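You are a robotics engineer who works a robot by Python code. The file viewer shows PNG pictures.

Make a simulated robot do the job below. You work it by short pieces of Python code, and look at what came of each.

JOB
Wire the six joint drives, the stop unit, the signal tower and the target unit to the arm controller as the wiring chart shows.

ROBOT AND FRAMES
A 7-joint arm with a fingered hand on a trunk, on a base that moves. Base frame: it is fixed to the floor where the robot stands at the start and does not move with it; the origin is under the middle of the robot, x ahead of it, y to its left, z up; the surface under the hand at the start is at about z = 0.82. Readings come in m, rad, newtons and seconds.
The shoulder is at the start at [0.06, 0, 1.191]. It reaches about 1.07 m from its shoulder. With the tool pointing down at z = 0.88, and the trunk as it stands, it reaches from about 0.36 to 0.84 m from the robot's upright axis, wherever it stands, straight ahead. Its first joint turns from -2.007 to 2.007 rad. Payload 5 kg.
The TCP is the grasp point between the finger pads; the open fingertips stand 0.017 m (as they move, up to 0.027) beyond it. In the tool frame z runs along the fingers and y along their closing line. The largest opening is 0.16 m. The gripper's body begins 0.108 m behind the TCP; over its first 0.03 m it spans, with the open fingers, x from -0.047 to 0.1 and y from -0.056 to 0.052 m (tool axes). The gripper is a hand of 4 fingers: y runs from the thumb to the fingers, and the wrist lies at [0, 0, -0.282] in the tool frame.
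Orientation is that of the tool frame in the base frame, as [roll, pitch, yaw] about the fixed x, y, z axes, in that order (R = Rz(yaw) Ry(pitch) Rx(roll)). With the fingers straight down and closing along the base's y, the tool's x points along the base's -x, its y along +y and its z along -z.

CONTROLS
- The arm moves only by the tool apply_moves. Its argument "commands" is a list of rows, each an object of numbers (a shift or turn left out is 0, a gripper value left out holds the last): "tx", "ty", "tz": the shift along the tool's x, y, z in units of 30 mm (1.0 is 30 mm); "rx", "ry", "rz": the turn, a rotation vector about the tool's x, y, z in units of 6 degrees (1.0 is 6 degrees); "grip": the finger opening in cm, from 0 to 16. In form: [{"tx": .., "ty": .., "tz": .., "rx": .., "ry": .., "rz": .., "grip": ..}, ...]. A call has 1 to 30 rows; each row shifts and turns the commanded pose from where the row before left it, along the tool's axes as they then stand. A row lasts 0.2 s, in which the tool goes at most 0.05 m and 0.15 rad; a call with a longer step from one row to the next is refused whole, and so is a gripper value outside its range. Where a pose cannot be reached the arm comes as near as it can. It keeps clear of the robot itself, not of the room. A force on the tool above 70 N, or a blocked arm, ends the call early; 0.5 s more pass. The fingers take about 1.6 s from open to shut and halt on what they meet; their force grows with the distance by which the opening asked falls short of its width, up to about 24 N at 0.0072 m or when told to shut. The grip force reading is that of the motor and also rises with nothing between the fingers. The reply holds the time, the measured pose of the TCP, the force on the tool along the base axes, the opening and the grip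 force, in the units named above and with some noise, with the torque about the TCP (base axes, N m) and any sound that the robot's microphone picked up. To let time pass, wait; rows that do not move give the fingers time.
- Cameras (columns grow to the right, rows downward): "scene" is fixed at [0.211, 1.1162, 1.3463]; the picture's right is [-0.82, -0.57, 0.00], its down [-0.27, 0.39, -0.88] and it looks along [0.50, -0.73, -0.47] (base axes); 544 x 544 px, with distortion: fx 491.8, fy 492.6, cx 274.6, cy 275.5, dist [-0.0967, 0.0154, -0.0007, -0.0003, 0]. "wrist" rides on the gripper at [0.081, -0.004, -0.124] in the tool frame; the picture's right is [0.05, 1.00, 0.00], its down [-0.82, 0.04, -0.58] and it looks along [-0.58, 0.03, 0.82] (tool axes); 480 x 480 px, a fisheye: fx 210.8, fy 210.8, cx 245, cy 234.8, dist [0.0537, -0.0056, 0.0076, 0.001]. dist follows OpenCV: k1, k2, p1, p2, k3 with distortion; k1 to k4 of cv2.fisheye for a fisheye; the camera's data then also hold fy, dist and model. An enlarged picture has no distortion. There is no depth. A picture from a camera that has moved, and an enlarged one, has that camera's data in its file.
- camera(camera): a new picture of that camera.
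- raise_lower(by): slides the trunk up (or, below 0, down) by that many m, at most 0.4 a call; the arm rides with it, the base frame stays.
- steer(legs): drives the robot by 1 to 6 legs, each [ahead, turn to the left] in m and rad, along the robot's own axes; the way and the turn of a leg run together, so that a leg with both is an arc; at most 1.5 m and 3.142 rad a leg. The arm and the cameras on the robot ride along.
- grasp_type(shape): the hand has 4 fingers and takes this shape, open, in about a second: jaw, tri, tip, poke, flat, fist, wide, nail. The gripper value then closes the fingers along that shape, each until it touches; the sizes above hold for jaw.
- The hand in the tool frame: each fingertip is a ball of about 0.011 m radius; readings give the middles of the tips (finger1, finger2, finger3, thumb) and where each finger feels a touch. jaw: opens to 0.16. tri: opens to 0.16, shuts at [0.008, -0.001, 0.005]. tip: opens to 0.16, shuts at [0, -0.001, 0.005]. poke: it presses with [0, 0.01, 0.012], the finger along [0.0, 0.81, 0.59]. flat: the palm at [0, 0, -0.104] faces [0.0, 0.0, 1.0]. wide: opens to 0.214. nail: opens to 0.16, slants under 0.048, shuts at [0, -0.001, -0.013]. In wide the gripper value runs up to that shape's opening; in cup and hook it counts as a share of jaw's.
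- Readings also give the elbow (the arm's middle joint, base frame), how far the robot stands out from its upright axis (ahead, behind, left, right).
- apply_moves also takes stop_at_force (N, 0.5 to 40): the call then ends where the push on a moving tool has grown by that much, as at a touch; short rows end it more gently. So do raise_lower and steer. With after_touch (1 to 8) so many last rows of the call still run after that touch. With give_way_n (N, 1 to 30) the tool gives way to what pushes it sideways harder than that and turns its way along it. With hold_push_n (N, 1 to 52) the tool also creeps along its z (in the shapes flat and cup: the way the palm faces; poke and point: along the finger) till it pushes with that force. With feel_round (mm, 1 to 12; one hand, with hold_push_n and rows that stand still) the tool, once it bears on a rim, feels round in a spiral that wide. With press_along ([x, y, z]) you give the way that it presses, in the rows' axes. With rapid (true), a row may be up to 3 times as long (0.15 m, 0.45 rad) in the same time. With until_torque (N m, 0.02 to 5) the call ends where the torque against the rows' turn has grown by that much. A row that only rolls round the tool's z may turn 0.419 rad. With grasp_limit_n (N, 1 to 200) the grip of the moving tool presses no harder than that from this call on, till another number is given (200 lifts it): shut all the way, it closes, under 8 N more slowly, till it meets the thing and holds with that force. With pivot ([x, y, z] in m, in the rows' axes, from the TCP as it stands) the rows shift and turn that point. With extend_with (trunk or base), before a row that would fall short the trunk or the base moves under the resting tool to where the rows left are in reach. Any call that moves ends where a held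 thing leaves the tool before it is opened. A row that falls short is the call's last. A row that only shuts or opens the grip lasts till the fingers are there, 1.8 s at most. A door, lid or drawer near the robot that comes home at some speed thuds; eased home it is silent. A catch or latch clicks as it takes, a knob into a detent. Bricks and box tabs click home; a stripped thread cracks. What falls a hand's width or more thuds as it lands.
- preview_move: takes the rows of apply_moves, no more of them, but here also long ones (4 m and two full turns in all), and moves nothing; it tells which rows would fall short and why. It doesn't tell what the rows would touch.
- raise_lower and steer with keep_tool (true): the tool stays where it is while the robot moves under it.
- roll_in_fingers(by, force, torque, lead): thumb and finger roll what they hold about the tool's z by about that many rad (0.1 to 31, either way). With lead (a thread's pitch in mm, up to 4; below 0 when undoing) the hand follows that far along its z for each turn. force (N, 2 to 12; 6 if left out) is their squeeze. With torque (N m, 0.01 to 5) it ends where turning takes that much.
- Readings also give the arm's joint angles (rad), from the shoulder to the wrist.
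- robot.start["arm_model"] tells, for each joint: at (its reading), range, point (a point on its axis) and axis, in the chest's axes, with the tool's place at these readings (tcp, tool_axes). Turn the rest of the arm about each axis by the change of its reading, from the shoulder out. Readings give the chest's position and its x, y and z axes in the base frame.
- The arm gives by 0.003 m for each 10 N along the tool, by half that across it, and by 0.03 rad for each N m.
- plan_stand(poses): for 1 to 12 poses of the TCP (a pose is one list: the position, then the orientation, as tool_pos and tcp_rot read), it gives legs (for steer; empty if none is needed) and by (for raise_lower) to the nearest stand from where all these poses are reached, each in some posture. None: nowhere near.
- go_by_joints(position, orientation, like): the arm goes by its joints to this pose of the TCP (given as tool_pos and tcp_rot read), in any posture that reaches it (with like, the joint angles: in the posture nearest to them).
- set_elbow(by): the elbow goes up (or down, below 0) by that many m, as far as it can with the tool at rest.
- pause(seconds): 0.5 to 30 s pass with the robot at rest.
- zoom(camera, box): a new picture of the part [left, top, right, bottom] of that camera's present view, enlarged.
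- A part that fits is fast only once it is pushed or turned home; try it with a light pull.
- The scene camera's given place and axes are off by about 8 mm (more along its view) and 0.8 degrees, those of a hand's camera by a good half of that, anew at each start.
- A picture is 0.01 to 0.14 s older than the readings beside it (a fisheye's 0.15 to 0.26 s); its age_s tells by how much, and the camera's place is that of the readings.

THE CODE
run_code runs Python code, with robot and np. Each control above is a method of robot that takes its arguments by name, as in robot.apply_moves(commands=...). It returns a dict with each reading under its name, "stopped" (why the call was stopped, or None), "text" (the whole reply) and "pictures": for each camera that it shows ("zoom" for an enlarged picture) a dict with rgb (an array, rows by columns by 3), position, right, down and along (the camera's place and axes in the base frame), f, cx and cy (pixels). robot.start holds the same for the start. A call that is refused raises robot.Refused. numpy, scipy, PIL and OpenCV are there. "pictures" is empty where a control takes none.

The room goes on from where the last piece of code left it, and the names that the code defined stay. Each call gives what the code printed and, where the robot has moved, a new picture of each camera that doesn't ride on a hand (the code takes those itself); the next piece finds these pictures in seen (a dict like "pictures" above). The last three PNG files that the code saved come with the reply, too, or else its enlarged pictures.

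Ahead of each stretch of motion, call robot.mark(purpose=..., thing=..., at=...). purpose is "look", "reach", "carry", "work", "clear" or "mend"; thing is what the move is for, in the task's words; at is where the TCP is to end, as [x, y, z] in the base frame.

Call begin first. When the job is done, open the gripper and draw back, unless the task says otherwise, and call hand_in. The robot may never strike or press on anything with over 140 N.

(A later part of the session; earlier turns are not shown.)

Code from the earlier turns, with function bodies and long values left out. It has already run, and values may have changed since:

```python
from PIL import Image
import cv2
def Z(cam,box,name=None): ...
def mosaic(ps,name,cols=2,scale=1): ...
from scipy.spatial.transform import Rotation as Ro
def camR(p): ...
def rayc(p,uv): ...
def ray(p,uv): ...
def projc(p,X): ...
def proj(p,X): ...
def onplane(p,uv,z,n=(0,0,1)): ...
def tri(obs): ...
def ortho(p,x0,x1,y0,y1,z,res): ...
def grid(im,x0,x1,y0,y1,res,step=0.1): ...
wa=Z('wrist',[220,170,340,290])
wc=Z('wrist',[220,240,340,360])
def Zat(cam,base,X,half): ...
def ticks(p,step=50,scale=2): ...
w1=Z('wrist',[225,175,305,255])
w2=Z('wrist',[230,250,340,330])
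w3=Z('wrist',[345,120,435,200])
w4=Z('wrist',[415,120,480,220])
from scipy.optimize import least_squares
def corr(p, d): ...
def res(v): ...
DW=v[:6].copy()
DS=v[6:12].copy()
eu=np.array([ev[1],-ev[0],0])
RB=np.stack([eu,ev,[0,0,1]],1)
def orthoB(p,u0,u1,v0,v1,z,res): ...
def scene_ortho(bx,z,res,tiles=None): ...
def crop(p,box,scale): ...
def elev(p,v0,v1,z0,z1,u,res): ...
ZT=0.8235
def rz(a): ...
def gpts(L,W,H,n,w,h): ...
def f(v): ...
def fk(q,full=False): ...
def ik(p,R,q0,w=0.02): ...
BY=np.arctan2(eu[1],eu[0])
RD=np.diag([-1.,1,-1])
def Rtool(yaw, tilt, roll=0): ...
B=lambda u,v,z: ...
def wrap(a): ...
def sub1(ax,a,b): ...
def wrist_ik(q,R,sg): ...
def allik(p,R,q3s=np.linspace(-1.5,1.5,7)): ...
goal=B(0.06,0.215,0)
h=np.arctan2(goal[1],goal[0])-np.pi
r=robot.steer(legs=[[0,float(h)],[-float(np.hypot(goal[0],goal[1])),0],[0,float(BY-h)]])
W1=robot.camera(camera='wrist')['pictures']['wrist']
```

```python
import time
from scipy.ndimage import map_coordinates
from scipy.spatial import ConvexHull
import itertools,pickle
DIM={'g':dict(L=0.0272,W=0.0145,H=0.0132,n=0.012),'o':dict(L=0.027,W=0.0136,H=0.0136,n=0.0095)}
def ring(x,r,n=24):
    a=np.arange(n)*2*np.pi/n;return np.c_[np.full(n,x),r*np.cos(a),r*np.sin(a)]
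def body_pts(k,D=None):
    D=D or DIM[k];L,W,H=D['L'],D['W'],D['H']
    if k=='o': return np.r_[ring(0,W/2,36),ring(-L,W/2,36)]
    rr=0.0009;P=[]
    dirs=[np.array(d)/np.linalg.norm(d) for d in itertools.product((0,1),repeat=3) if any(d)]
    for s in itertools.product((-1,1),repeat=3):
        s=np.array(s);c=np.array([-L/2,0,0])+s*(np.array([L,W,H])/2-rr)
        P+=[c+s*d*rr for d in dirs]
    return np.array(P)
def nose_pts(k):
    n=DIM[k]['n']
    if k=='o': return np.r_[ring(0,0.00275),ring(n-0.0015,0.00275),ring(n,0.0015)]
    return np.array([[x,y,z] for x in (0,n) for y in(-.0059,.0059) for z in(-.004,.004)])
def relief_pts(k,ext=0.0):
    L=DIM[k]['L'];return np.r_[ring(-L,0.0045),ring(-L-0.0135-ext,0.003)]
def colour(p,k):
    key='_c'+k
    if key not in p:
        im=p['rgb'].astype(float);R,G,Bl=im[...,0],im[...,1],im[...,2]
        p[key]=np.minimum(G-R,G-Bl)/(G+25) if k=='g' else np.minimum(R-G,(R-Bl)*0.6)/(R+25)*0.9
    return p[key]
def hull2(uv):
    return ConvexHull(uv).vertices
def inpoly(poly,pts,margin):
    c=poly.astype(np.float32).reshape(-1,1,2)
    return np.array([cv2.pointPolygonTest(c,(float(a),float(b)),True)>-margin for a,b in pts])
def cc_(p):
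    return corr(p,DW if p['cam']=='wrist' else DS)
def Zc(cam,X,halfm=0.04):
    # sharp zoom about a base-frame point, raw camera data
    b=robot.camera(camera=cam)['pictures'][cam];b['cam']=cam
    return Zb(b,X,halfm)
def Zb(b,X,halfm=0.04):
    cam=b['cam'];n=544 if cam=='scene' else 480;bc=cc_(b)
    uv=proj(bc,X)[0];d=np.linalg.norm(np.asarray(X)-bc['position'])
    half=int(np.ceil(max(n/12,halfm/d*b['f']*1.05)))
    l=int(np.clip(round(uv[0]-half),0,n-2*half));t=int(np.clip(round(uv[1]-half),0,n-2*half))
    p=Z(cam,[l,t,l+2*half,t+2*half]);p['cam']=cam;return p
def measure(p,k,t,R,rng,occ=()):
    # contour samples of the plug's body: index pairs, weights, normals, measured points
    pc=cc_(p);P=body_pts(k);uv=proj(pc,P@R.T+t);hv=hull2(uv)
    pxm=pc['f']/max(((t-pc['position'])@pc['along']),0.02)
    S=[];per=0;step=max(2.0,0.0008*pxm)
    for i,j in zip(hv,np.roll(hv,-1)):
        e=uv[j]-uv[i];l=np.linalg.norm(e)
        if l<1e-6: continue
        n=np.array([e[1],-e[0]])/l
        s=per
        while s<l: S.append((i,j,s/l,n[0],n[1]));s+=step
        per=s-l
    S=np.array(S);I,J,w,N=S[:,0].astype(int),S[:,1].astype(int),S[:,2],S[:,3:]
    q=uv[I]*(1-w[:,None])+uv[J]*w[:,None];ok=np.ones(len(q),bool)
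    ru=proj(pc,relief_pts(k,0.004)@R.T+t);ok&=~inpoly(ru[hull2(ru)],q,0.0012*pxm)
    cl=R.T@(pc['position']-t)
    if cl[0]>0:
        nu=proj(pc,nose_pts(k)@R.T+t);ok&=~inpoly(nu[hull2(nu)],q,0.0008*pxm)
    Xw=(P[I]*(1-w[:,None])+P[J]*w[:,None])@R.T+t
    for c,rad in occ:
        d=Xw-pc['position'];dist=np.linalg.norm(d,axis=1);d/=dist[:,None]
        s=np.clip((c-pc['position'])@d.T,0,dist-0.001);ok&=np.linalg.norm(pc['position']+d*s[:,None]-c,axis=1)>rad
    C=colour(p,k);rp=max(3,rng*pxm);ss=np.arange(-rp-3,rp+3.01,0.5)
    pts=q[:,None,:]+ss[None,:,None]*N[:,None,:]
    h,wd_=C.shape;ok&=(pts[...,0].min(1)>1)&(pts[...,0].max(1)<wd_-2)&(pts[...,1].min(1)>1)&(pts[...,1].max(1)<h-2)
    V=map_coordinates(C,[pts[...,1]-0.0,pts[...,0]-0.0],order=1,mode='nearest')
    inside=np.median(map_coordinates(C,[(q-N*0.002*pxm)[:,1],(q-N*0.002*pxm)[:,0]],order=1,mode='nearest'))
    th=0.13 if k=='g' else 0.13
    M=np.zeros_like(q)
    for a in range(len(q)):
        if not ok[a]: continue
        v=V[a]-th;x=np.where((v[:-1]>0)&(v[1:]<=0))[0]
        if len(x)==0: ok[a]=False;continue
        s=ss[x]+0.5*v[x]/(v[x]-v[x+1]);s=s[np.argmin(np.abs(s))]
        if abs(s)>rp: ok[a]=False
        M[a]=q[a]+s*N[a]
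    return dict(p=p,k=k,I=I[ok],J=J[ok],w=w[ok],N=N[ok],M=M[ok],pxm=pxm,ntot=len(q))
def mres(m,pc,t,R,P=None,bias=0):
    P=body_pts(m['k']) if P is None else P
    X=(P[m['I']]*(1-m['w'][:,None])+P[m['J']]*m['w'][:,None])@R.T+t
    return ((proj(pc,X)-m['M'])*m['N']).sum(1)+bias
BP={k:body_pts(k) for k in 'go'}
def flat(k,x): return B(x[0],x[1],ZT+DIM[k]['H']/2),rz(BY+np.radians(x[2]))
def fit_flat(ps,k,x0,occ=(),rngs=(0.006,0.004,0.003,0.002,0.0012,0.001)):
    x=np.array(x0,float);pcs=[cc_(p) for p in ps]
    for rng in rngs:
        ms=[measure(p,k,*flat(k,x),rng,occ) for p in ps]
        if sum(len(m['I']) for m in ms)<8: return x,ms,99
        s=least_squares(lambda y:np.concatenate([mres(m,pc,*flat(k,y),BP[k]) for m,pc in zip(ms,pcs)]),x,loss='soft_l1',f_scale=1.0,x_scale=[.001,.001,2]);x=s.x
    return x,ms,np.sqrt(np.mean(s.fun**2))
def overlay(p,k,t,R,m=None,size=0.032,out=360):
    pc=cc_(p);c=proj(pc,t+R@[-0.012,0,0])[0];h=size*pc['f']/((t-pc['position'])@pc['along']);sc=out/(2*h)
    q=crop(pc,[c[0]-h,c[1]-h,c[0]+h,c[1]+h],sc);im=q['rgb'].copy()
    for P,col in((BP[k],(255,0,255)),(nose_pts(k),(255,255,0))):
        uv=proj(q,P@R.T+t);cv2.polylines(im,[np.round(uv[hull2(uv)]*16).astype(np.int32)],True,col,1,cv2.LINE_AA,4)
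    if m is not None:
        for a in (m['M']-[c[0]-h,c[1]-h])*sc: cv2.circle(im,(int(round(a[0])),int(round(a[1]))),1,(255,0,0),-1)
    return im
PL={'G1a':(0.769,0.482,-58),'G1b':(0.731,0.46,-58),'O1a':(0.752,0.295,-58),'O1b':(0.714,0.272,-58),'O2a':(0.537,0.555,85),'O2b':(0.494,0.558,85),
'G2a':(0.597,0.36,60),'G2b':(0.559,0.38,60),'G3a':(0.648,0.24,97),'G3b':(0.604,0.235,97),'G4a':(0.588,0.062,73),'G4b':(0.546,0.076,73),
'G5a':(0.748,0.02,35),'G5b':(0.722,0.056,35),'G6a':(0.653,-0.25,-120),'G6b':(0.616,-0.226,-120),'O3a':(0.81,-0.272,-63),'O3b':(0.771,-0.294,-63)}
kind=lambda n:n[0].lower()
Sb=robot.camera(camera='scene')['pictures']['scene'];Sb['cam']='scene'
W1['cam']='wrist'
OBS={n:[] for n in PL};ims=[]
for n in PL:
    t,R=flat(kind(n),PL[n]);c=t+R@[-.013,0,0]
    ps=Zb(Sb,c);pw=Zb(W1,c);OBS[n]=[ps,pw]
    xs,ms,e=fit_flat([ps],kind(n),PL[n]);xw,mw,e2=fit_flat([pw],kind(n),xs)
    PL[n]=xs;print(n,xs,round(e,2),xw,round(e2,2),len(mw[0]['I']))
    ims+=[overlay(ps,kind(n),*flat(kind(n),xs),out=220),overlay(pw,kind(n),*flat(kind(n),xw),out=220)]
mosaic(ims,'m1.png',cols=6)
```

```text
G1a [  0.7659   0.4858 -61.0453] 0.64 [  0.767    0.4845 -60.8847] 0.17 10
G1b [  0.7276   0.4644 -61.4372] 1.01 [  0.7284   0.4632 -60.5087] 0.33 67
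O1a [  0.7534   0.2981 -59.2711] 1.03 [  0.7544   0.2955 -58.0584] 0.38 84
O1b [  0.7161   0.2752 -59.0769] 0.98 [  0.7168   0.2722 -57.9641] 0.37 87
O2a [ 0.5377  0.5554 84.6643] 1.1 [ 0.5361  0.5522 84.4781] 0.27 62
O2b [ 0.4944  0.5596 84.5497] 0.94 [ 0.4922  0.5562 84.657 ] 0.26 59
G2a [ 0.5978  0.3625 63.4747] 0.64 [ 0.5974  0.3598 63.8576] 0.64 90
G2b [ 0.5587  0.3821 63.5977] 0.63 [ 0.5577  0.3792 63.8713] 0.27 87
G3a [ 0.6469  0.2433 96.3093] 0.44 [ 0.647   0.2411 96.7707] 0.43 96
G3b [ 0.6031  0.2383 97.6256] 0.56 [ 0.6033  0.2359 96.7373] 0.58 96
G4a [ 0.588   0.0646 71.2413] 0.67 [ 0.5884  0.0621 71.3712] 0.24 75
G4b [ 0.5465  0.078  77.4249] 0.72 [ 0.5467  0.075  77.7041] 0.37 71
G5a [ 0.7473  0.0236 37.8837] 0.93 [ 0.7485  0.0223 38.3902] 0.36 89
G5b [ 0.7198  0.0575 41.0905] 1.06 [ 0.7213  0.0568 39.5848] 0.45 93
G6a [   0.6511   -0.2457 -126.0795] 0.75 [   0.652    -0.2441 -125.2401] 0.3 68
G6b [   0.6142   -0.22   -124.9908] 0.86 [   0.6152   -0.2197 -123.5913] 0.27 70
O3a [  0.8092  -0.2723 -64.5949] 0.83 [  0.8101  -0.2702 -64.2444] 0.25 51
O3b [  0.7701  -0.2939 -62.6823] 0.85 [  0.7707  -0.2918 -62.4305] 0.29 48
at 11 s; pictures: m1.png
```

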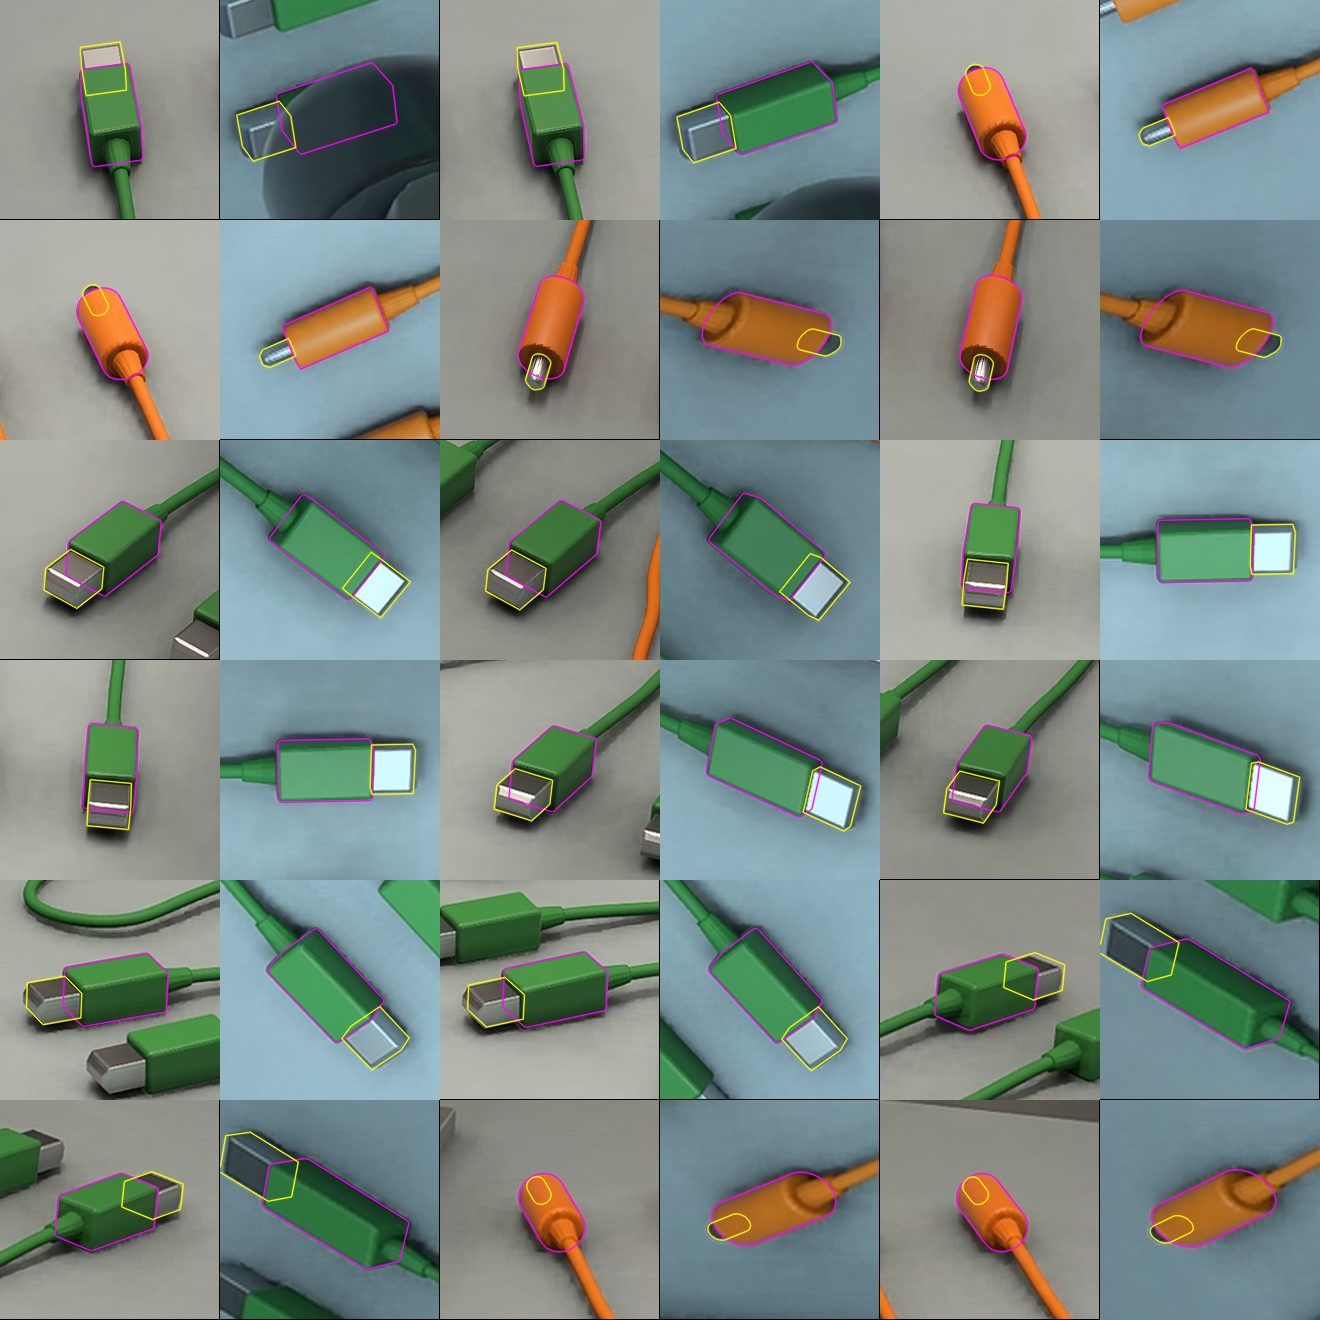

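```python
SV=dict(J5I=.690,J5O=.6525,J6I=.6027,J6O=.565,J4I=.515,J4O=.477,J2I=.4265,J2O=.389,J3I=.339,J3O=.301,J1I=.251,J1O=.2135,BUS=.1453,X1=.090,X2=.0456,X3=0.0,LAMP=-.089,STOP=-.1746,TGT=-.2614)
RAIL=np.array([0.8575,0.0,0.8696])  # u at v=0.2, du/dv, z
def sock(n,rail=None,v=None):
    rail=RAIL if rail is None else rail;v=SV[n] if v is None else v
    return B(rail[0]+rail[1]*(v-0.2),v,rail[2])
isround=lambda n:n in('X1','X2','X3','LAMP','STOP','TGT')
def find_socket(p,n,srch=0.004,res=0.0001):
    pc=cc_(p);c=RB.T@sock(n);hw,hh=(0.006,0.006) if isround(n) else (0.0095,0.0075)
    a=int((hw+srch)/res);b=int((hh+srch)/res)
    ZZ,VV=np.meshgrid(c[2]-np.arange(-b,b+1)*res,c[1]-np.arange(-a,a+1)*res,indexing='ij')
    uv=proj(pc,np.c_[np.full(ZZ.size,c[0]),VV.ravel(),ZZ.ravel()]@RB.T).reshape(ZZ.shape+(2,)).astype(np.float32)
    if uv.min()<0 or uv[...,0].max()>p['rgb'].shape[1] or uv[...,1].max()>p['rgb'].shape[0]: return None
    im=cv2.remap(p['rgb'],uv[...,0],uv[...,1],cv2.INTER_CUBIC);f=im.astype(np.float32)
    f=cv2.GaussianBlur(f,(0,0),2)-cv2.GaussianBlur(f,(0,0),20)
    ia,ib=int(hw/res),int(hh/res);s=int(srch/res)
    def sc(i,j):
        w=f[b+i-ib:b+i+ib+1,a+j-ia:a+j+ia+1];w=w-w.mean((0,1));return (w*w[::-1,::-1]).sum(),(w*w).sum()
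    best=max(((sc(i,j)[0],i,j) for i in range(-s+3,s-2,3) for j in range(-s+3,s-2,3)))
    _,i0,j0=best
    best=max(((np.divide(*sc(i,j)),i,j) for i in range(max(-s,i0-3),min(s,i0+3)+1) for j in range(max(-s,j0-3),min(s,j0+3)+1)))
    q,i,j=best;im=im.copy();cv2.drawMarker(im,(a+j,b+i),(255,0,255),0,14,1)
    return dict(p=p,n=n,uv=uv[b+i,a+j].astype(float),q=q,dv=-j*res,dz=-i*res,im=im)
SOBS=[];ims=[]
for n in SV:
    o=find_socket(Zb(Sb,sock(n)),n,0.0025)
    if o and o['q']>0.6: SOBS.append(o);ims.append(o['im'])
    print(n,'scene',o and np.round([o['q'],o['dv']*1e3,o['dz']*1e3],2),end=' | ')
    if n in('J2I','J2O','J3I','J3O','J1I','J1O','BUS','X1','X2','X3','TGT','J4O'):
        o=find_socket(Zb(W1,sock(n)),n,0.005)
        if o and o['q']>0.6: SOBS.append(o);ims.append(o['im'])
        print('wrist',o and np.round([o['q'],o['dv']*1e3,o['dz']*1e3],2),end='')
    print()
for p in (w1,w2,w3,w4,wa,wc): p['cam']='wrist'
for n in('TGT','STOP','LAMP'):
    o=find_socket(w2,n,0.004);print(n,np.round([o['q'],o['dv']*1e3,o['dz']*1e3],2));SOBS.append(o);ims.append(o['im'])
mosaic(ims,'m1.png',cols=7,scale=0.6)
```

```text
J5I scene [0.99 0.1  0.1 ] | 
J5O scene [ 0.97 -0.2   0.1 ] | 
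J6I scene [0.98 0.   0.2 ] | 
J6O scene [ 0.98 -0.2  -0.1 ] | 
J4I scene [ 0.98  0.   -0.1 ] | 
J4O scene [0.97 0.3  0.2 ] | wrist [ 0.99 -4.4   2.6 ]
J2I scene [ 0.98  0.7  -0.1 ] | wrist [ 0.98 -3.5   2.6 ]
J2O scene [ 0.99  0.2  -0.1 ] | wrist [ 0.98 -3.9   2.5 ]
J3I scene [0.99 0.4  0.1 ] | wrist [ 0.97 -3.6   2.5 ]
J3O scene [0.98 0.4  0.1 ] | wrist [ 0.98 -3.5   2.4 ]
J1I scene [0.98 0.3  0.1 ] | wrist [ 0.97 -3.3   2.3 ]
J1O scene [ 0.98 -0.3   0.1 ] | wrist [ 0.96 -3.7   2.1 ]
BUS scene [0.98 0.6  0.  ] | wrist [ 0.96 -2.2   2.  ]
X1 scene [ 0.95 -0.2   0.1 ] | wrist [ 0.98 -2.8   1.8 ]
X2 scene [0.91 0.   0.1 ] | wrist [ 0.98 -2.1   1.8 ]
X3 scene [0.93 1.4  0.2 ] | wrist [ 0.98 -0.5   1.6 ]
LAMP scene [0.96 0.1  0.6 ] | 
STOP scene [ 0.98 -0.3   0.4 ] | 
TGT scene [0.87 0.8  0.6 ] | wrist [0.99 2.   1.1 ]
TGT [0.98 0.5  0.1 ]
STOP [ 1.  -1.5  0.3]
LAMP [ 0.99 -2.3   0.5 ]
at 11 s; pictures: m1.png
```

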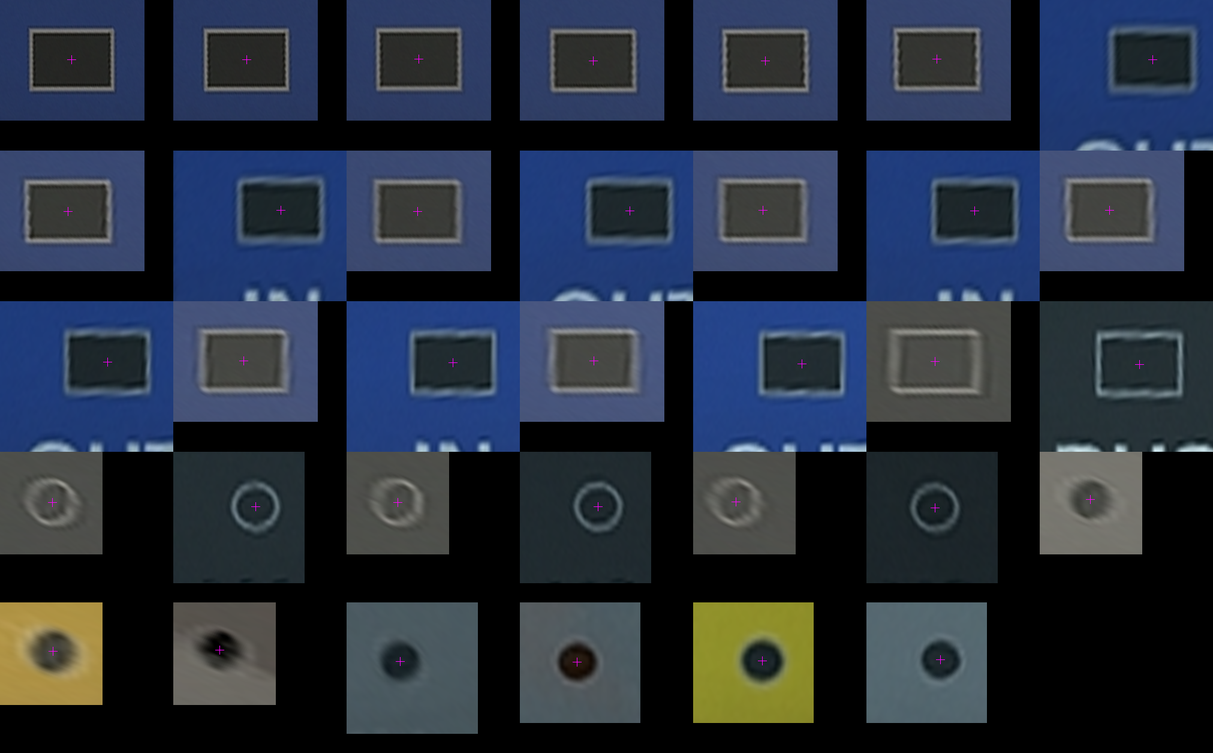

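```python
from scipy.sparse import lil_matrix
for n,ps in (('G6a',[wa]),('G6b',[wa]),('O3a',[wa]),('O3b',[wa]),('G4a',[w3]),('G4b',[w3]),('G3a',[w3]),('G3b',[w3]),('O1a',[w3]),('O1b',[w3])): OBS[n]+=ps
OBS['G1a']=OBS['G1a'][:1]
MS=[]
def addms(n,p,occ=()):
    x,ms,e=fit_flat([p],kind(n),PL[n],occ)
    if len(ms[0]['I'])>=20: ms[0]['n']=n;MS.append(ms[0])
    return x,e,len(ms[0]['I'])
for n in OBS:
    for p in OBS[n]: addms(n,p)
def stopid(p): return tuple(np.round(p['position'],3)) if p['cam']=='wrist' else None
BIAS=np.zeros(2);STOPC={};EXTRA=[]
def BA(verbose=True):
    global DW,DS,ZT,RAIL,BIAS,BP
    names=sorted({m['n'] for m in MS});sn=list(SV);stops=sorted({stopid(o['p']) for o in MS+SOBS}-{None})
    o_s=23;o_p=o_s+len(sn);o_t=o_p+3*len(names)
    v0=np.r_[DW,DS,ZT,RAIL,DIM['g']['L'],DIM['g']['W'],DIM['g']['H'],DIM['o']['L'],DIM['o']['W'],BIAS,[SV[n] for n in sn],np.concatenate([np.array(PL[n])*[1,1,.001] for n in names]),np.concatenate([STOPC.get(s,np.zeros(6)) for s in stops])]
    def cam(p,v):
        if p['cam']=='scene': return corr(p,v[6:12]),list(range(6,12))
        i=o_t+6*stops.index(stopid(p));return corr(p,v[:6]+v[i:i+6]),list(range(6))+list(range(i,i+6))
    def f(v,dep=None):
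        D={'g':dict(L=v[16],W=v[17],H=v[18]),'o':dict(L=v[19],W=v[20],H=v[20])};bp={k:body_pts(k,D[k]) for k in 'go'};r=[]
        for m in MS:
            pc,ix=cam(m['p'],v);i=o_p+3*names.index(m['n']);k=m['k']
            e=mres(m,pc,B(v[i],v[i+1],v[12]+D[k]['H']/2),rz(BY+np.radians(v[i+2]*1000)),bp[k],v[21+(m['p']['cam']=='wrist')]*1000)
            sg=np.hypot(0.5,0.00008*m['pxm'])*np.sqrt(len(e)/8);r.append(e/sg)
            if dep is not None: dep.append(ix+[12]+list(range(16,23))+[i,i+1,i+2])
        for o in SOBS:
            pc,ix=cam(o['p'],v);i=o_s+sn.index(o['n']);X=sock(o['n'],v[13:16],v[i])
            pxm=pc['f']/((X-pc['position'])@pc['along'])
            r.append((proj(pc,X)[0]-o['uv'])/np.hypot(0.4,0.0001*pxm))
            if dep is not None: dep.append(ix+[13,14,15,i])
        pri=np.r_[[.003]*3,[.005]*3,.005,.005,.009,[.009]*3]
        for i in range(12):
            r.append([v[i]/pri[i]])
            if dep is not None: dep.append([i])
        for j in range(6*len(stops)):
            r.append([v[o_t+j]/(0.0004 if j%6<3 else 0.0012)])
            if dep is not None: dep.append([o_t+j])
        for i,val,sg in EXTRA:
            r.append([(v[i]-val)/sg])
            if dep is not None: dep.append([i])
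        if dep is not None: return r
        return np.concatenate(r)
    dep=[];rr=f(v0,dep);Sp=lil_matrix((sum(len(a) for a in rr),len(v0)));k=0
    for a,d in zip(rr,dep): Sp[k:k+len(a),d]=1;k+=len(a)
    from scipy.optimize._numdiff import approx_derivative,group_columns
    Sp=Sp.tocsr();gr=group_columns(Sp);v=v0.copy()
    for it in range(5):
        r=f(v);J=approx_derivative(f,v,method='2-point',abs_step=1e-7,f0=r,sparsity=(Sp,gr)).toarray()
        w=1/np.sqrt(np.sqrt(1+(r/1.5)**2));Jw=J*w[:,None];Hh=Jw.T@Jw;v-=np.linalg.solve(Hh,Jw.T@(r*w))
    sd=np.sqrt(np.diag(np.linalg.inv(Hh)))
    DW,DS,ZT,RAIL=v[:6].copy(),v[6:12].copy(),v[12],v[13:16].copy();BIAS=v[21:23].copy()
    DIM['g'].update(L=v[16],W=v[17],H=v[18]);DIM['o'].update(L=v[19],W=v[20],H=v[20]);BP={k:body_pts(k) for k in 'go'}
    for j,n in enumerate(sn): SV[n]=v[o_s+j]
    for j,n in enumerate(names): PL[n]=v[o_p+3*j:o_p+3*j+3]*[1,1,1000]
    for j,s in enumerate(stops): STOPC[s]=v[o_t+6*j:o_t+6*j+6]
    if verbose:
        print('chi2',(f(v)**2).sum(),'DW',DW*1e3,sd[:6]*1e3);print('DS',DS*1e3);print('ZT,RAIL',v[12:16],sd[12:16]*1e3,'dims,bias',v[16:23]*1e3)
        print({n:round(SV[n],4) for n in SV},'sd',sd[o_s]*1e3);print('stops',np.abs(v[o_t:].reshape(-1,6)).max(0)*1e3)
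t0=time.time();BA();print(time.time()-t0)
for n in PL:print(n,PL[n])
```

```text
chi2 293.6273725740732 DW [ 0.0662  0.5161 -0.0758 -0.6237 -0.18   -4.1751] [2.4879 2.6052 2.5725 1.2136 1.699  2.1446]
DS [  0.7643  -0.3603  12.021  -15.0201  -2.5958   4.7241]
ZT,RAIL [0.8219 0.859  0.0003 0.8677] [2.9101 3.2984 2.5195 2.8579] dims,bias [27.2773 14.36   13.741  26.6488 13.7282  0.5573 -0.051 ]
{'J5I': np.float64(0.6864), 'J5O': np.float64(0.6484), 'J6I': np.float64(0.5985), 'J6O': np.float64(0.5606), 'J4I': np.float64(0.5107), 'J4O': np.float64(0.4726), 'J2I': np.float64(0.4228), 'J2O': np.float64(0.3848), 'J3I': np.float64(0.335), 'J3O': np.float64(0.297), 'J1I': np.float64(0.2471), 'J1O': np.float64(0.2091), 'BUS': np.float64(0.1422), 'X1': np.float64(0.0862), 'X2': np.float64(0.0424), 'X3': np.float64(-0.0017), 'LAMP': np.float64(-0.0916), 'STOP': np.float64(-0.1765), 'TGT': np.float64(-0.2614)} sd 3.5223228550914527
stops [0.0256 0.2436 0.5372 0.6784 0.5447 0.1079]
3.6632158756256104
G1a [  0.7663   0.4823 -60.9205]
G1b [  0.7279   0.4608 -61.3751]
O1a [  0.754    0.2945 -58.7267]
O1b [  0.7167   0.2714 -58.4342]
O2a [ 0.5368  0.5504 84.7659]
O2b [ 0.4932  0.5544 84.6976]
G2a [ 0.5978  0.3584 63.8012]
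G2b [ 0.5584  0.3778 63.8771]
G3a [ 0.6472  0.2403 96.7349]
G3b [ 0.6034  0.2351 97.2771]
G4a [ 0.5887  0.0618 71.5727]
G4b [ 0.5471  0.0749 77.7374]
G5a [ 0.7483  0.022  38.5076]
G5b [ 0.7212  0.0562 40.1497]
G6a [   0.6525   -0.2444 -124.6949]
G6b [   0.6156   -0.22   -123.486 ]
O3a [  0.8101  -0.2709 -64.6889]
O3b [  0.771   -0.2924 -62.8106]
at 11 s; pictures: none, as the robot has not moved
```

```python
TILT=38
def RT(yaw,mode,tilt=None,roll=0):
    R=Rtool(yaw,TILT if tilt is None else tilt,roll)
    return R if mode=='A' else R@np.diag([-1.,-1,1])
CH=np.array(r['chest position']);CR=np.array(r['chest axes']).T
print(CR)
def tab(u,v,z,yaw,mode,dz,q3s=(-1,-.5,0,.5,1)):
    return allik(CR.T@(B(u,v,z)-CH-[0,0,dz]),CR.T@RT(yaw,mode),q3s)
for dz in (-0.2,0.0):
  for n,a in dict(G1a=(.752,.508,.843,-61),O1a=(.74,.317,.843,-59),O3a=(.797,-.247,.843,-65),J5I=(.83,.686,.878,0),J6I=(.83,.6,.878,0),J3I=(.83,.335,.878,0),X2=(.83,.04,.878,0),TGT=(.83,-.26,.878,0)).items():
    print(dz,n,'B');print(tab(*a,'B',dz).round(2))
```

```text
[[ 0.9444 -0.3287  0.0001]
 [ 0.3287  0.9444 -0.0001]
 [ 0.      0.0001  1.    ]]
-0.2 G1a B
[[-1.07  1.15 -1.    1.06 -0.2   1.47  2.67 -2.49 -1.47  0.38]
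 [-0.87  0.98 -0.5   1.06 -0.69  1.48  2.91 -2.98 -1.48  0.62]
 [-0.62  0.93  0.    1.06 -1.15  1.6   3.05  2.94 -1.6   0.86]
 [-0.38  0.98  0.5   1.06 -1.62  1.81  3.1   2.65 -1.81  1.09]
 [-0.18  1.15  1.    1.06 -2.19  2.13  3.    2.42 -2.13  1.33]]
-0.2 O1a B
[[-1.05  0.89 -1.    1.61 -0.16  0.94  2.66 -2.81 -0.94  0.02]
 [-0.74  0.69 -0.5   1.61 -0.73  1.    3.03  2.95 -1.    0.43]
 [-0.38  0.63  0.    1.61 -1.14  1.17 -3.08  2.64 -1.17  0.7 ]
 [-0.02  0.69  0.5   1.61 -1.5   1.39 -3.01  2.43 -1.39  0.92]
 [ 0.28  0.89  1.    1.61 -1.96  1.75 -3.06  2.27 -1.75  1.16]]
-0.2 O3a B
[[ 0.01  1.09 -1.    1.19  0.47  0.76  1.72 -2.27 -0.76 -1.03]
 [ 0.24  0.92 -0.5   1.19 -0.23  0.67  2.17 -3.03 -0.67 -0.63]
 [ 0.51  0.86  0.    1.19 -0.87  0.76  2.5   2.66 -0.76 -0.25]
 [ 0.79  0.92  0.5   1.19 -1.41  0.96  2.63  2.25 -0.96  0.  ]
 [ 1.01  1.09  1.    1.19 -1.92  1.26  2.6   1.92 -1.26  0.16]]
-0.2 J5I B
[[-1.08  1.12 -1.    0.98  0.34  0.92  1.8  -2.31 -0.92 -0.85]
 [-0.89  0.97 -0.5   0.98 -0.26  0.86  2.12 -2.96 -0.86 -0.57]
 [-0.66  0.93  0.    0.98 -0.84  0.93  2.36  2.79 -0.93 -0.29]
 [-0.43  0.97  0.5   0.98 -1.37  1.1   2.48  2.37 -1.1  -0.07]
 [-0.25  1.12  1.    0.98 -1.9   1.35  2.46  2.01 -1.35  0.08]]
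-0.2 J6I B
[[-1.1   1.   -1.    1.28  0.48  0.74  1.63 -2.28 -0.74 -1.13]
 [-0.86  0.82 -0.5   1.28 -0.21  0.65  2.09 -3.02 -0.65 -0.72]
 [-0.56  0.76  0.    1.28 -0.83  0.73  2.42  2.69 -0.73 -0.34]
 [-0.27  0.82  0.5   1.28 -1.34  0.93  2.58  2.29 -0.93 -0.07]
 [-0.03  1.    1.    1.28 -1.84  1.22  2.57  1.98 -1.22  0.11]]
-0.2 J3I B
[[-0.88  0.75 -1.    1.72  0.99  0.55  0.79 -1.87 -0.55 -2.07]
 [-0.55  0.56 -0.5   1.72  0.31  0.32  1.39 -2.66 -0.32 -1.59]
 [-0.16  0.51  0.    1.72 -0.55  0.33  2.1   2.76 -0.33 -0.87]
 [ 0.22  0.56  0.5   1.72 -1.15  0.49  2.48  2.24 -0.49 -0.42]
 [ 0.55  0.75  1.    1.72 -1.62  0.79  2.57  1.93 -0.79 -0.16]]
-0.2 X2 B
[[-0.33  0.79 -1.    1.66  1.21  0.9   0.05 -1.46 -0.9  -2.62]
 [-0.01  0.6  -0.5   1.66  0.93  0.59  0.28 -1.91 -0.59 -2.56]
 [ 0.36  0.54  0.    1.66  0.49  0.41  0.65 -2.45 -0.41 -2.28]
 [ 0.73  0.6   0.5   1.66 -0.28  0.36  1.28  3.05 -0.36 -1.68]
 [ 1.05  0.79  1.    1.66 -1.14  0.55  1.84  2.28 -0.55 -1.03]]
-0.2 TGT B
[[ 0.38  1.15 -1.    0.91  1.13  1.37 -0.07 -1.24 -1.37 -2.44]
 [ 0.55  1.01 -0.5   0.91  0.76  1.13  0.08 -1.77 -1.13 -2.45]
 [ 0.77  0.96  0.    0.91  0.33  0.97  0.29 -2.3  -0.97 -2.34]
 [ 0.98  1.01  0.5   0.91 -0.2   0.9   0.55 -2.87 -0.9  -2.12]
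 [ 1.15  1.15  1.    0.91 -0.83  0.96  0.8   2.82 -0.96 -1.83]]
0.0 G1a B
[[-1.05  1.47 -1.    1.01  0.07  1.25  2.83 -2.38 -1.25  0.39]
 [-0.86  1.29 -0.5   1.01 -0.53  1.22  3.13 -3.   -1.22  0.66]
 [-0.62  1.24  0.    1.01 -1.11  1.35 -2.96  2.79 -1.35  0.94]
 [-0.38  1.29  0.5   1.01 -1.68  1.59 -2.91  2.41 -1.59  1.17]
 [-0.19  1.47  1.    1.01 -2.3   1.93 -3.03  2.09 -1.93  1.36]]
0.0 O1a B
[[-1.04  1.33 -1.    1.58  0.35  0.71  2.62 -2.42 -0.71 -0.15]
 [-0.74  1.06 -0.5   1.58 -0.6   0.69 -2.98  2.89 -0.69  0.52]
 [-0.38  0.98  0.    1.58 -1.27  0.93 -2.68  2.37 -0.93  0.95]
 [-0.03  1.06  0.5   1.58 -1.77  1.29 -2.66  2.08 -1.29  1.2 ]
 [ 0.28  1.33  1.    1.58 -2.36  1.78 -2.87  1.89 -1.78  1.37]]
0.0 O3a B
[[ 0.03  1.44 -1.    1.15  0.86  0.55  1.7  -2.   -0.55 -1.16]
 [ 0.24  1.24 -0.5   1.15 -0.16  0.39  2.4  -3.11 -0.39 -0.55]
 [ 0.51  1.17  0.    1.15 -1.14  0.55  2.93  2.28 -0.55  0.06]
 [ 0.78  1.24  0.5   1.15 -1.74  0.83  2.99  1.84 -0.83  0.28]
 [ 1.    1.44  1.    1.15 -2.25  1.17  2.83  1.53 -1.17  0.33]]
0.0 J5I B
[[-1.08  1.42 -1.    1.    0.63  0.66  1.87 -2.17 -0.66 -0.93]
 [-0.9   1.25 -0.5   1.   -0.19  0.56  2.35 -3.05 -0.56 -0.51]
 [-0.66  1.19  0.    1.   -1.    0.67  2.73  2.49 -0.67 -0.07]
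 [-0.43  1.25  0.5   1.   -1.61  0.9   2.82  2.01 -0.9   0.16]
 [-0.24  1.42  1.    1.   -2.16  1.2   2.72  1.64 -1.2   0.24]]
0.0 J6I B
[[-1.1   1.34 -1.    1.29  0.98  0.52  1.49 -1.9  -0.52 -1.38]
 [-0.86  1.12 -0.5   1.29 -0.1   0.32  2.3  -3.08 -0.32 -0.68]
 [-0.56  1.06  0.    1.29 -1.16  0.49  2.94  2.23 -0.49  0.05]
 [-0.27  1.12  0.5   1.29 -1.73  0.79  3.01  1.82 -0.79  0.28]
 [-0.02  1.34  1.    1.29 -2.22  1.16  2.84  1.55 -1.16  0.33]]
0.0 J3I B
[[-0.88  1.21 -1.    1.74  1.84  0.62  0.23 -0.99 -0.62 -2.59]
 [-0.55  0.93 -0.5   1.74  2.13  0.21 -0.22 -0.91 -0.21  3.03]
 [-0.16  0.86  0.    1.74 -2.29  0.19 -2.34  0.95 -0.19  0.89]
 [ 0.22  0.93  0.5   1.74 -2.11  0.5  -2.96  1.28 -0.5   0.43]
 [ 0.55  1.21  1.    1.74 -2.32  0.92  2.9   1.31 -0.92  0.24]]
0.0 X2 B
[[-0.33  1.23 -1.    1.67  1.78  0.99 -0.3  -0.83 -0.99 -2.92]
 [-0.01  0.96 -0.5   1.67  1.73  0.57 -0.42 -1.12 -0.57  3.01]
 [ 0.36  0.88  0.    1.67  1.77  0.23 -0.58 -1.25 -0.23  2.68]
 [ 0.73  0.96  0.5   1.67 -1.98  0.12  2.94  1.23 -0.12 -0.14]
 [ 1.05  1.23  1.    1.67 -2.01  0.55  2.39  1.41 -0.55 -0.47]]
0.0 TGT B
[[ 0.37  1.44 -1.    0.93  1.48  1.2  -0.22 -1.   -1.2  -2.7 ]
 [ 0.55  1.28 -0.5   0.93  1.1   0.93 -0.13 -1.55 -0.93 -2.79]
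 [ 0.77  1.22  0.    0.93  0.61  0.71  0.09 -2.17 -0.71 -2.69]
 [ 0.99  1.28  0.5   0.93 -0.1   0.6   0.48 -2.94 -0.6  -2.35]
 [ 1.16  1.44  1.    0.93 -0.94  0.7   0.86  2.56 -0.7  -1.92]]
at 11 s; pictures: none, as the robot has not moved
```

```python
FLIP=np.diag([-1.,-1,1])
def RBm(yaw,tilt,roll=0): return Rtool(yaw,tilt,roll)@FLIP
def ang(R):
    z,x,y=Ro.from_matrix(R@FLIP@RD).as_euler('ZXY',degrees=True);z=z-np.degrees(BY)
    return np.array([(z+150)%360-150,-y,x])
LAST=r
def st(r=None):
    r=r or LAST;return np.array(r['tool_pos']),Ro.from_euler('xyz',r['tcp_rot']).as_matrix()
def pose6(r=None):
    p,R=st(r);return np.r_[RB.T@p,ang(R)]
def show(r=None):
    r=r or LAST
    print('t',r['clock'],'pose',pose6(r),'F(uvz)',(RB.T@np.array(r['contact_force'])).round(1),'w',r['gripper_width'],'gf',r['grip_force'],'stop',r['stopped'])
    print('  q',r['joint angles'],'tips',r['fingertips'])
    known=('clock','tool_pos','tcp_rot','contact_force','gripper_width','grip_force','shape','fingertips','joint angles','elbow','trunk travel','robot x','stands out','chest')
    print('  '+' | '.join(l for l in r['text'].split('\n') if not l.startswith(known)))
def dense(wps,rad=0.03):
    W=[np.array(w,float) for w in wps];sc=np.array([1,1,1,.005,.005,.005]);out=[W[0]]
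    for i in range(1,len(W)):
        if i<len(W)-1:
            la=np.linalg.norm((W[i]-W[i-1])*sc);lb=np.linalg.norm((W[i+1]-W[i])*sc)
            a=W[i]+(W[i-1]-W[i])*min(0.5,rad/max(la,1e-9));b=W[i]+(W[i+1]-W[i])*min(0.5,rad/max(lb,1e-9))
            s0=out[-1];out+=[s0+(a-s0)*t for t in np.linspace(0,1,40)[1:]]
            out+=[(1-t)**2*a+2*t*(1-t)*W[i]+t*t*b for t in np.linspace(0,1,20)[1:]]
        else:
            s0=out[-1];out+=[s0+(W[i]-s0)*t for t in np.linspace(0,1,40)[1:]]
    return np.array(out)
def timed(D,vmax=0.04,wmax=0.13,ease=2.0,nmin=1):
    Rs=Ro.from_matrix([RBm(*d[3:]) for d in D])
    c=np.maximum(np.linalg.norm(np.diff(D[:,:3],axis=0),axis=1)/vmax,(Rs[:-1].inv()*Rs[1:]).magnitude()/wmax)+1e-9
    s=np.r_[0,np.cumsum(c)];T=s[-1]
    n=max(nmin,int(np.ceil(T+min(ease,2*np.sqrt(T)))))
    w=np.minimum(1,np.minimum(np.arange(n)+1,n-np.arange(n))/(ease+1))
    while T/w.sum()*w.max()>1.05:
        n+=1;w=np.minimum(1,np.minimum(np.arange(n)+1,n-np.arange(n))/(ease+1))
    ss=np.cumsum(w)/w.sum()*T
    return np.stack([np.interp(ss,s,D[:,k]) for k in range(6)],1)
def torows(P,start=None):
    p,R=start or st();rows=[]
    for d in P:
        p2=RB@d[:3];R2=RBm(*d[3:]);t=R.T@(p2-p)/0.03;w=np.degrees(Ro.from_matrix(R.T@R2).as_rotvec())/6
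        rows.append(dict(zip(('tx','ty','tz','rx','ry','rz'),[round(float(x),5) for x in np.r_[t,w]])));p,R=p2,R2
    return rows
def handspheres(op=0.022):
    S=[]
    def chain(pts,rs):
        for a,b,ra,rb in zip(pts[:-1],pts[1:],rs[:-1],rs[1:]):
            for t in np.linspace(0,1,4): S.append(np.r_[np.array(a)*(1-t)+np.array(b)*t,ra*(1-t)+rb*t])
    for x in(-.03,.03): chain([(x,.035,-.115),(x,.085,-.075),(x,.112,-.042),(x,.125,-.015)],[.015,.014,.013,.011])
    for s in(-1,1): chain([(0,s*.035,-.115),(0,s*(.04+op/4),-.055),(0,s*(.022+op/2),-.02),(0,s*(.011+op/2),.008)],[.015,.014,.013,.011])
    S+=[[0,0,-.15,.055],[0,0,-.22,.045],[0,0,-.282,.055],[.085,-.004,-.128,.022]]
    return np.array(S)
def boxes():
    u=RAIL[0]
    return {'table':([.44,-.37,.7],[1.05,.9,ZT]),'plate':([u-.008,-.32,.8],[.95,.73,ZT+.011]),'drives':([u,.19,.8],[.94,.707,.908]),'cyl':([u+.005,.195,.8],[.94,.70,.955]),
     'ctl':([u,-.035,.8],[.95,.175,.924]),'fins':([u+.01,-.03,.8],[.95,.17,.94]),'units':([u,-.30,.8],[.93,-.05,.914]),'btn':([u+.012,-.29,.8],[.92,-.15,.937]),'tower':([u+.015,-.115,.8],[.92,-.07,1.005]),'chart':([.955,-.1,.8],[1.0,.75,1.35])}
def clearance(P,op=0.022,skip=()):
    S=handspheres(op);out={}
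    for d in P:
        X=(S[:,:3]@RBm(*d[3:]).T)@RB+d[:3]
        for n,(lo,hi) in boxes().items():
            q=np.maximum(np.array(lo)-X,X-np.array(hi));dd=np.linalg.norm(np.maximum(q,0),axis=1)+np.minimum(q.max(1),0)-S[:,3]
            out[n]=min(out.get(n,9),dd.min())
    return {n:round(float(v),4) for n,v in out.items() if v<0.02}
def plan(wps,rad=0.03,**k):
    return timed(dense([pose6()]+list(wps),rad),**k)
def run(P,grip=None,grow=0,**kw):
    global LAST
    rows=torows(P)
    if grip is not None: rows[min(grow,len(rows)-1)]['grip']=grip
    for i in range(0,len(rows),30):
        LAST=robot.apply_moves(commands=rows[i:i+30],**kw)
        if LAST['stopped']: break
    return LAST
def preview(P): return robot.preview_move(commands=torows(P)[:30])['text']
def mark(pu,th,d): robot.mark(purpose=pu,thing=th,at=[round(float(x),4) for x in RB@np.array(d[:3])])
TIPZ=0.008;GRIPX=-0.020
def grasp_pose(n,h=0.0125,tilt=None,gx=None):
    u,v,yaw=PL[n];tilt=TILT if tilt is None else tilt;gx=GRIPX if gx is None else gx
    c=np.array([u+gx*np.cos(np.radians(yaw)),v+gx*np.sin(np.radians(yaw)),ZT+h])
    return np.r_[c-RB.T@RBm(yaw,tilt)@np.array([0,-0.001,TIPZ]),yaw,tilt,0]
print(pose6())
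g=grasp_pose('G5b');hov=g+[0,0,0.045,0,0,0];print(hov)
mark('reach','green lead plug',hov)
LAST=robot.raise_lower(by=-0.25);show()
P=plan([hov]);print(len(P),clearance(P),preview(P))
```

```text
[  0.597    0.1975   1.1478 182.5748  -0.       0.034 ]
[ 0.7028  0.0394  0.8857 40.1497 38.      0.    ]
t 14.2 pose [  0.5969   0.1969   0.8974 182.5175  -0.      -0.0913] F(uvz) [0.4 0.3 0.4] w 0.1598 gf 0.0 stop None
  q [0.588, 0.232, 0.572, 1.82, -0.513, 1.332, -1.913] tips [[0.03, 0.1252, -0.0154], [0.0001, 0.0899, 0.0059], [-0.0305, 0.125, -0.0157], [-0.0001, -0.0933, 0.0034]]
  torque: [0.0, -0.01, -0.01]
22 {} every row is in reach
fingertips at the last pose, as now bent (base frame): [[0.774, 0.183, 0.917], [0.739, 0.194, 0.882], [0.748, 0.144, 0.88], [0.585, 0.293, 0.883]]
at 14 s; pictures: scene
```

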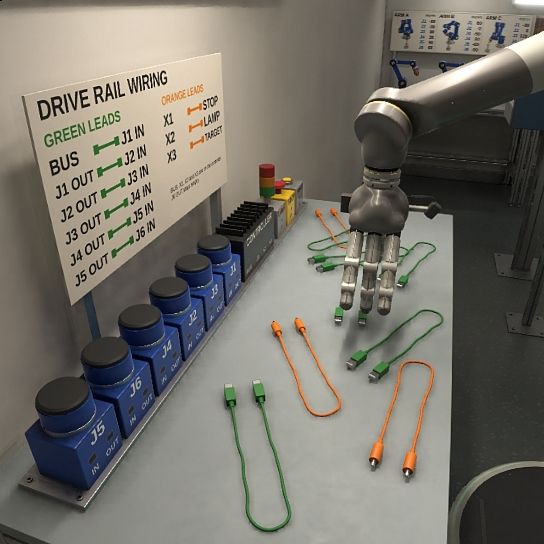

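```python
def occl(r=None):
    r=r or LAST;p,R=st(r);T=np.array(r['fingertips']);S=[]
    def chain(pts,rs):
        for a,b,ra,rb in zip(pts[:-1],pts[1:],rs[:-1],rs[1:]):
            for t in np.linspace(0,1,6): S.append((p+R@(np.array(a)*(1-t)+np.array(b)*t),ra*(1-t)+rb*t))
    for i in(0,2): x=T[i][0];chain([(x,.035,-.115),(x,.085,-.075),(x,.112,-.042),T[i]],[.018,.017,.016,.013])
    for i,s in((1,1),(3,-1)):
        y=abs(T[i][1]);chain([(0,s*.035,-.115),(0,s*(.04+y/2),-.055),(0,s*(.012+y),-.022),T[i]],[.016,.014,.013,.0122])
    return S
def visible(pc,X,occ,m=0.008):
    d=X-pc['position'];L=np.linalg.norm(d);d=d/L
    for c,rad in occ:
        s=np.clip((c-pc['position'])@d,0,L)
        if np.linalg.norm(pc['position']+d*s-c)<rad+m*s/L: return False
    return True
def wristbase():
    b=robot.camera(camera='wrist')['pictures']['wrist'];b['cam']='wrist';return b
def scenebase():
    b=robot.camera(camera='scene')['pictures']['scene'];b['cam']='scene';return b
GONE=set();USED=set()
def harvest(b=None,maxang=52,plugs=True,maxd=0.45):
    b=b or wristbase();pc=cc_(b);occ=occl();out=[]
    def inview(X):
        d=X-pc['position'];L=np.linalg.norm(d);uv=proj(pc,X)[0]
        return L<maxd and d@pc['along']/L>np.cos(np.radians(maxang)) and uv[1]<355
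    for n in PL:
        if n in GONE or not plugs: continue
        t,R=flat(kind(n),PL[n]);c=t+R@[-.013,0,0]
        if inview(c) and visible(pc,c,occ,0.002):
            x,e,k=addms(n,Zb(b,c,0.03),occ);out.append('%s d=%s e=%.2f n=%d'%(n,((x-PL[n])*[1e3,1e3,1]).round(1),e,k))
    for n in SV:
        X=sock(n);d=X-pc['position']
        if n not in USED and inview(X) and visible(pc,X,occ,0.012) and d@eu/np.linalg.norm(d)>0.25:
            o=find_socket(Zb(b,X,0.03),n,0.004)
            if o and o['q']>0.9: SOBS.append(o)
            if o: out.append('%s q=%.2f dv=%.1f dz=%.1f'%(n,o['q'],o['dv']*1e3,o['dz']*1e3))
    print('; '.join(out));return b
b1=harvest()
run(P,grip=2.2);show()
b2=harvest()
BA()
t,R=flat('g',PL['G5b']);p=Zb(b2,t+R@[-.013,0,0],0.045)
Image.fromarray(p['rgb']).resize((800,800)).save('a.png');Image.fromarray(b2['rgb']).resize((800,800)).save('b.png')
Image.fromarray(Zb(scenebase(),st()[0]+[0,0,0.04],0.13)['rgb']).resize((800,800)).save('c.png')
```

```text
O1a d=[-1.2 -1.1  1.1] e=0.98 n=91; O1b d=[-0.9 -0.8  0.7] e=1.00 n=90; G2a d=[ 0.3 -1.5 -0.1] e=0.67 n=105; G2b d=[ 0.6 -1.5  0.1] e=0.36 n=109; G3a d=[-0.4 -0.2  0.2] e=0.35 n=100; G3b d=[-0.  -0.1 -0.3] e=0.32 n=99; G4a d=[-0.1  1.7  0.2] e=0.24 n=96; G4b d=[0.3 1.6 0.1] e=0.29 n=99; G5b d=[0. 0. 0.] e=99.00 n=0; J3I q=0.99 dv=-0.6 dz=-1.4; J3O q=0.99 dv=-0.4 dz=-1.4; J1I q=0.99 dv=-0.2 dz=-1.3; J1O q=0.99 dv=-0.2 dz=-1.4; BUS q=0.98 dv=-0.1 dz=-1.4; X1 q=0.39 dv=2.6 dz=-0.9
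t 19.1 pose [ 0.7031  0.0392  0.8861 40.1941 37.9874 -0.2074] F(uvz) [-0.6 -0.5 -0.4] w 0.0228 gf 0.1 stop None
  q [0.745, 0.412, 0.169, 1.719, 0.433, 1.08, -0.4] tips [[0.0301, 0.1219, -0.0121], [0.0001, 0.0215, 0.0059], [-0.0302, 0.122, -0.0123], [-0.0007, -0.0241, 0.0046]]
  torque: [0.02, -0.02, -0.03] | joints allow a turn about the tool's z of: [3.665, -3.665]
O1b d=[ 0.2 -2.9 -0.6] e=0.57 n=96; G3a d=[ 0.6 -2.7  0.1] e=0.50 n=120; G3b d=[ 1.3 -2.5 -0.2] e=0.44 n=120; G5b d=[-1.  -0.6 -1.8] e=1.02 n=92; BUS q=1.00 dv=-1.4 dz=-2.1; X1 q=0.97 dv=-1.4 dz=-2.5; X2 q=0.99 dv=-1.6 dz=-2.9; X3 q=0.97 dv=-1.8 dz=-3.3
chi2 492.8117653089985 DW [ 0.674  -1.1073 -0.5438 -1.7824 -1.4739 -3.404 ] [0.3933 0.7952 2.4144 0.816  0.9274 1.2813]
DS [ -0.8858   1.5668   9.9041 -15.1371  -1.1802   6.3396]
ZT,RAIL [0.8194 0.8594 0.0025 0.8656] [2.5116 1.0182 1.3905 2.4888] dims,bias [27.5527 14.6854 13.9318 26.9846 14.0648  0.0949 -0.2993]
{'J5I': np.float64(0.688), 'J5O': np.float64(0.6499), 'J6I': np.float64(0.5999), 'J6O': np.float64(0.5619), 'J4I': np.float64(0.5118), 'J4O': np.float64(0.4737), 'J2I': np.float64(0.4238), 'J2O': np.float64(0.3857), 'J3I': np.float64(0.3357), 'J3O': np.float64(0.2976), 'J1I': np.float64(0.2476), 'J1O': np.float64(0.2094), 'BUS': np.float64(0.1423), 'X1': np.float64(0.0861), 'X2': np.float64(0.0421), 'X3': np.float64(-0.0019), 'LAMP': np.float64(-0.092), 'STOP': np.float64(-0.1771), 'TGT': np.float64(-0.2623)} sd 1.1341105715517725
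stops [0.308  0.3773 1.5549 2.1229 1.7749 5.6319]
at 19 s; pictures: scene, a.png, b.png, c.png
```

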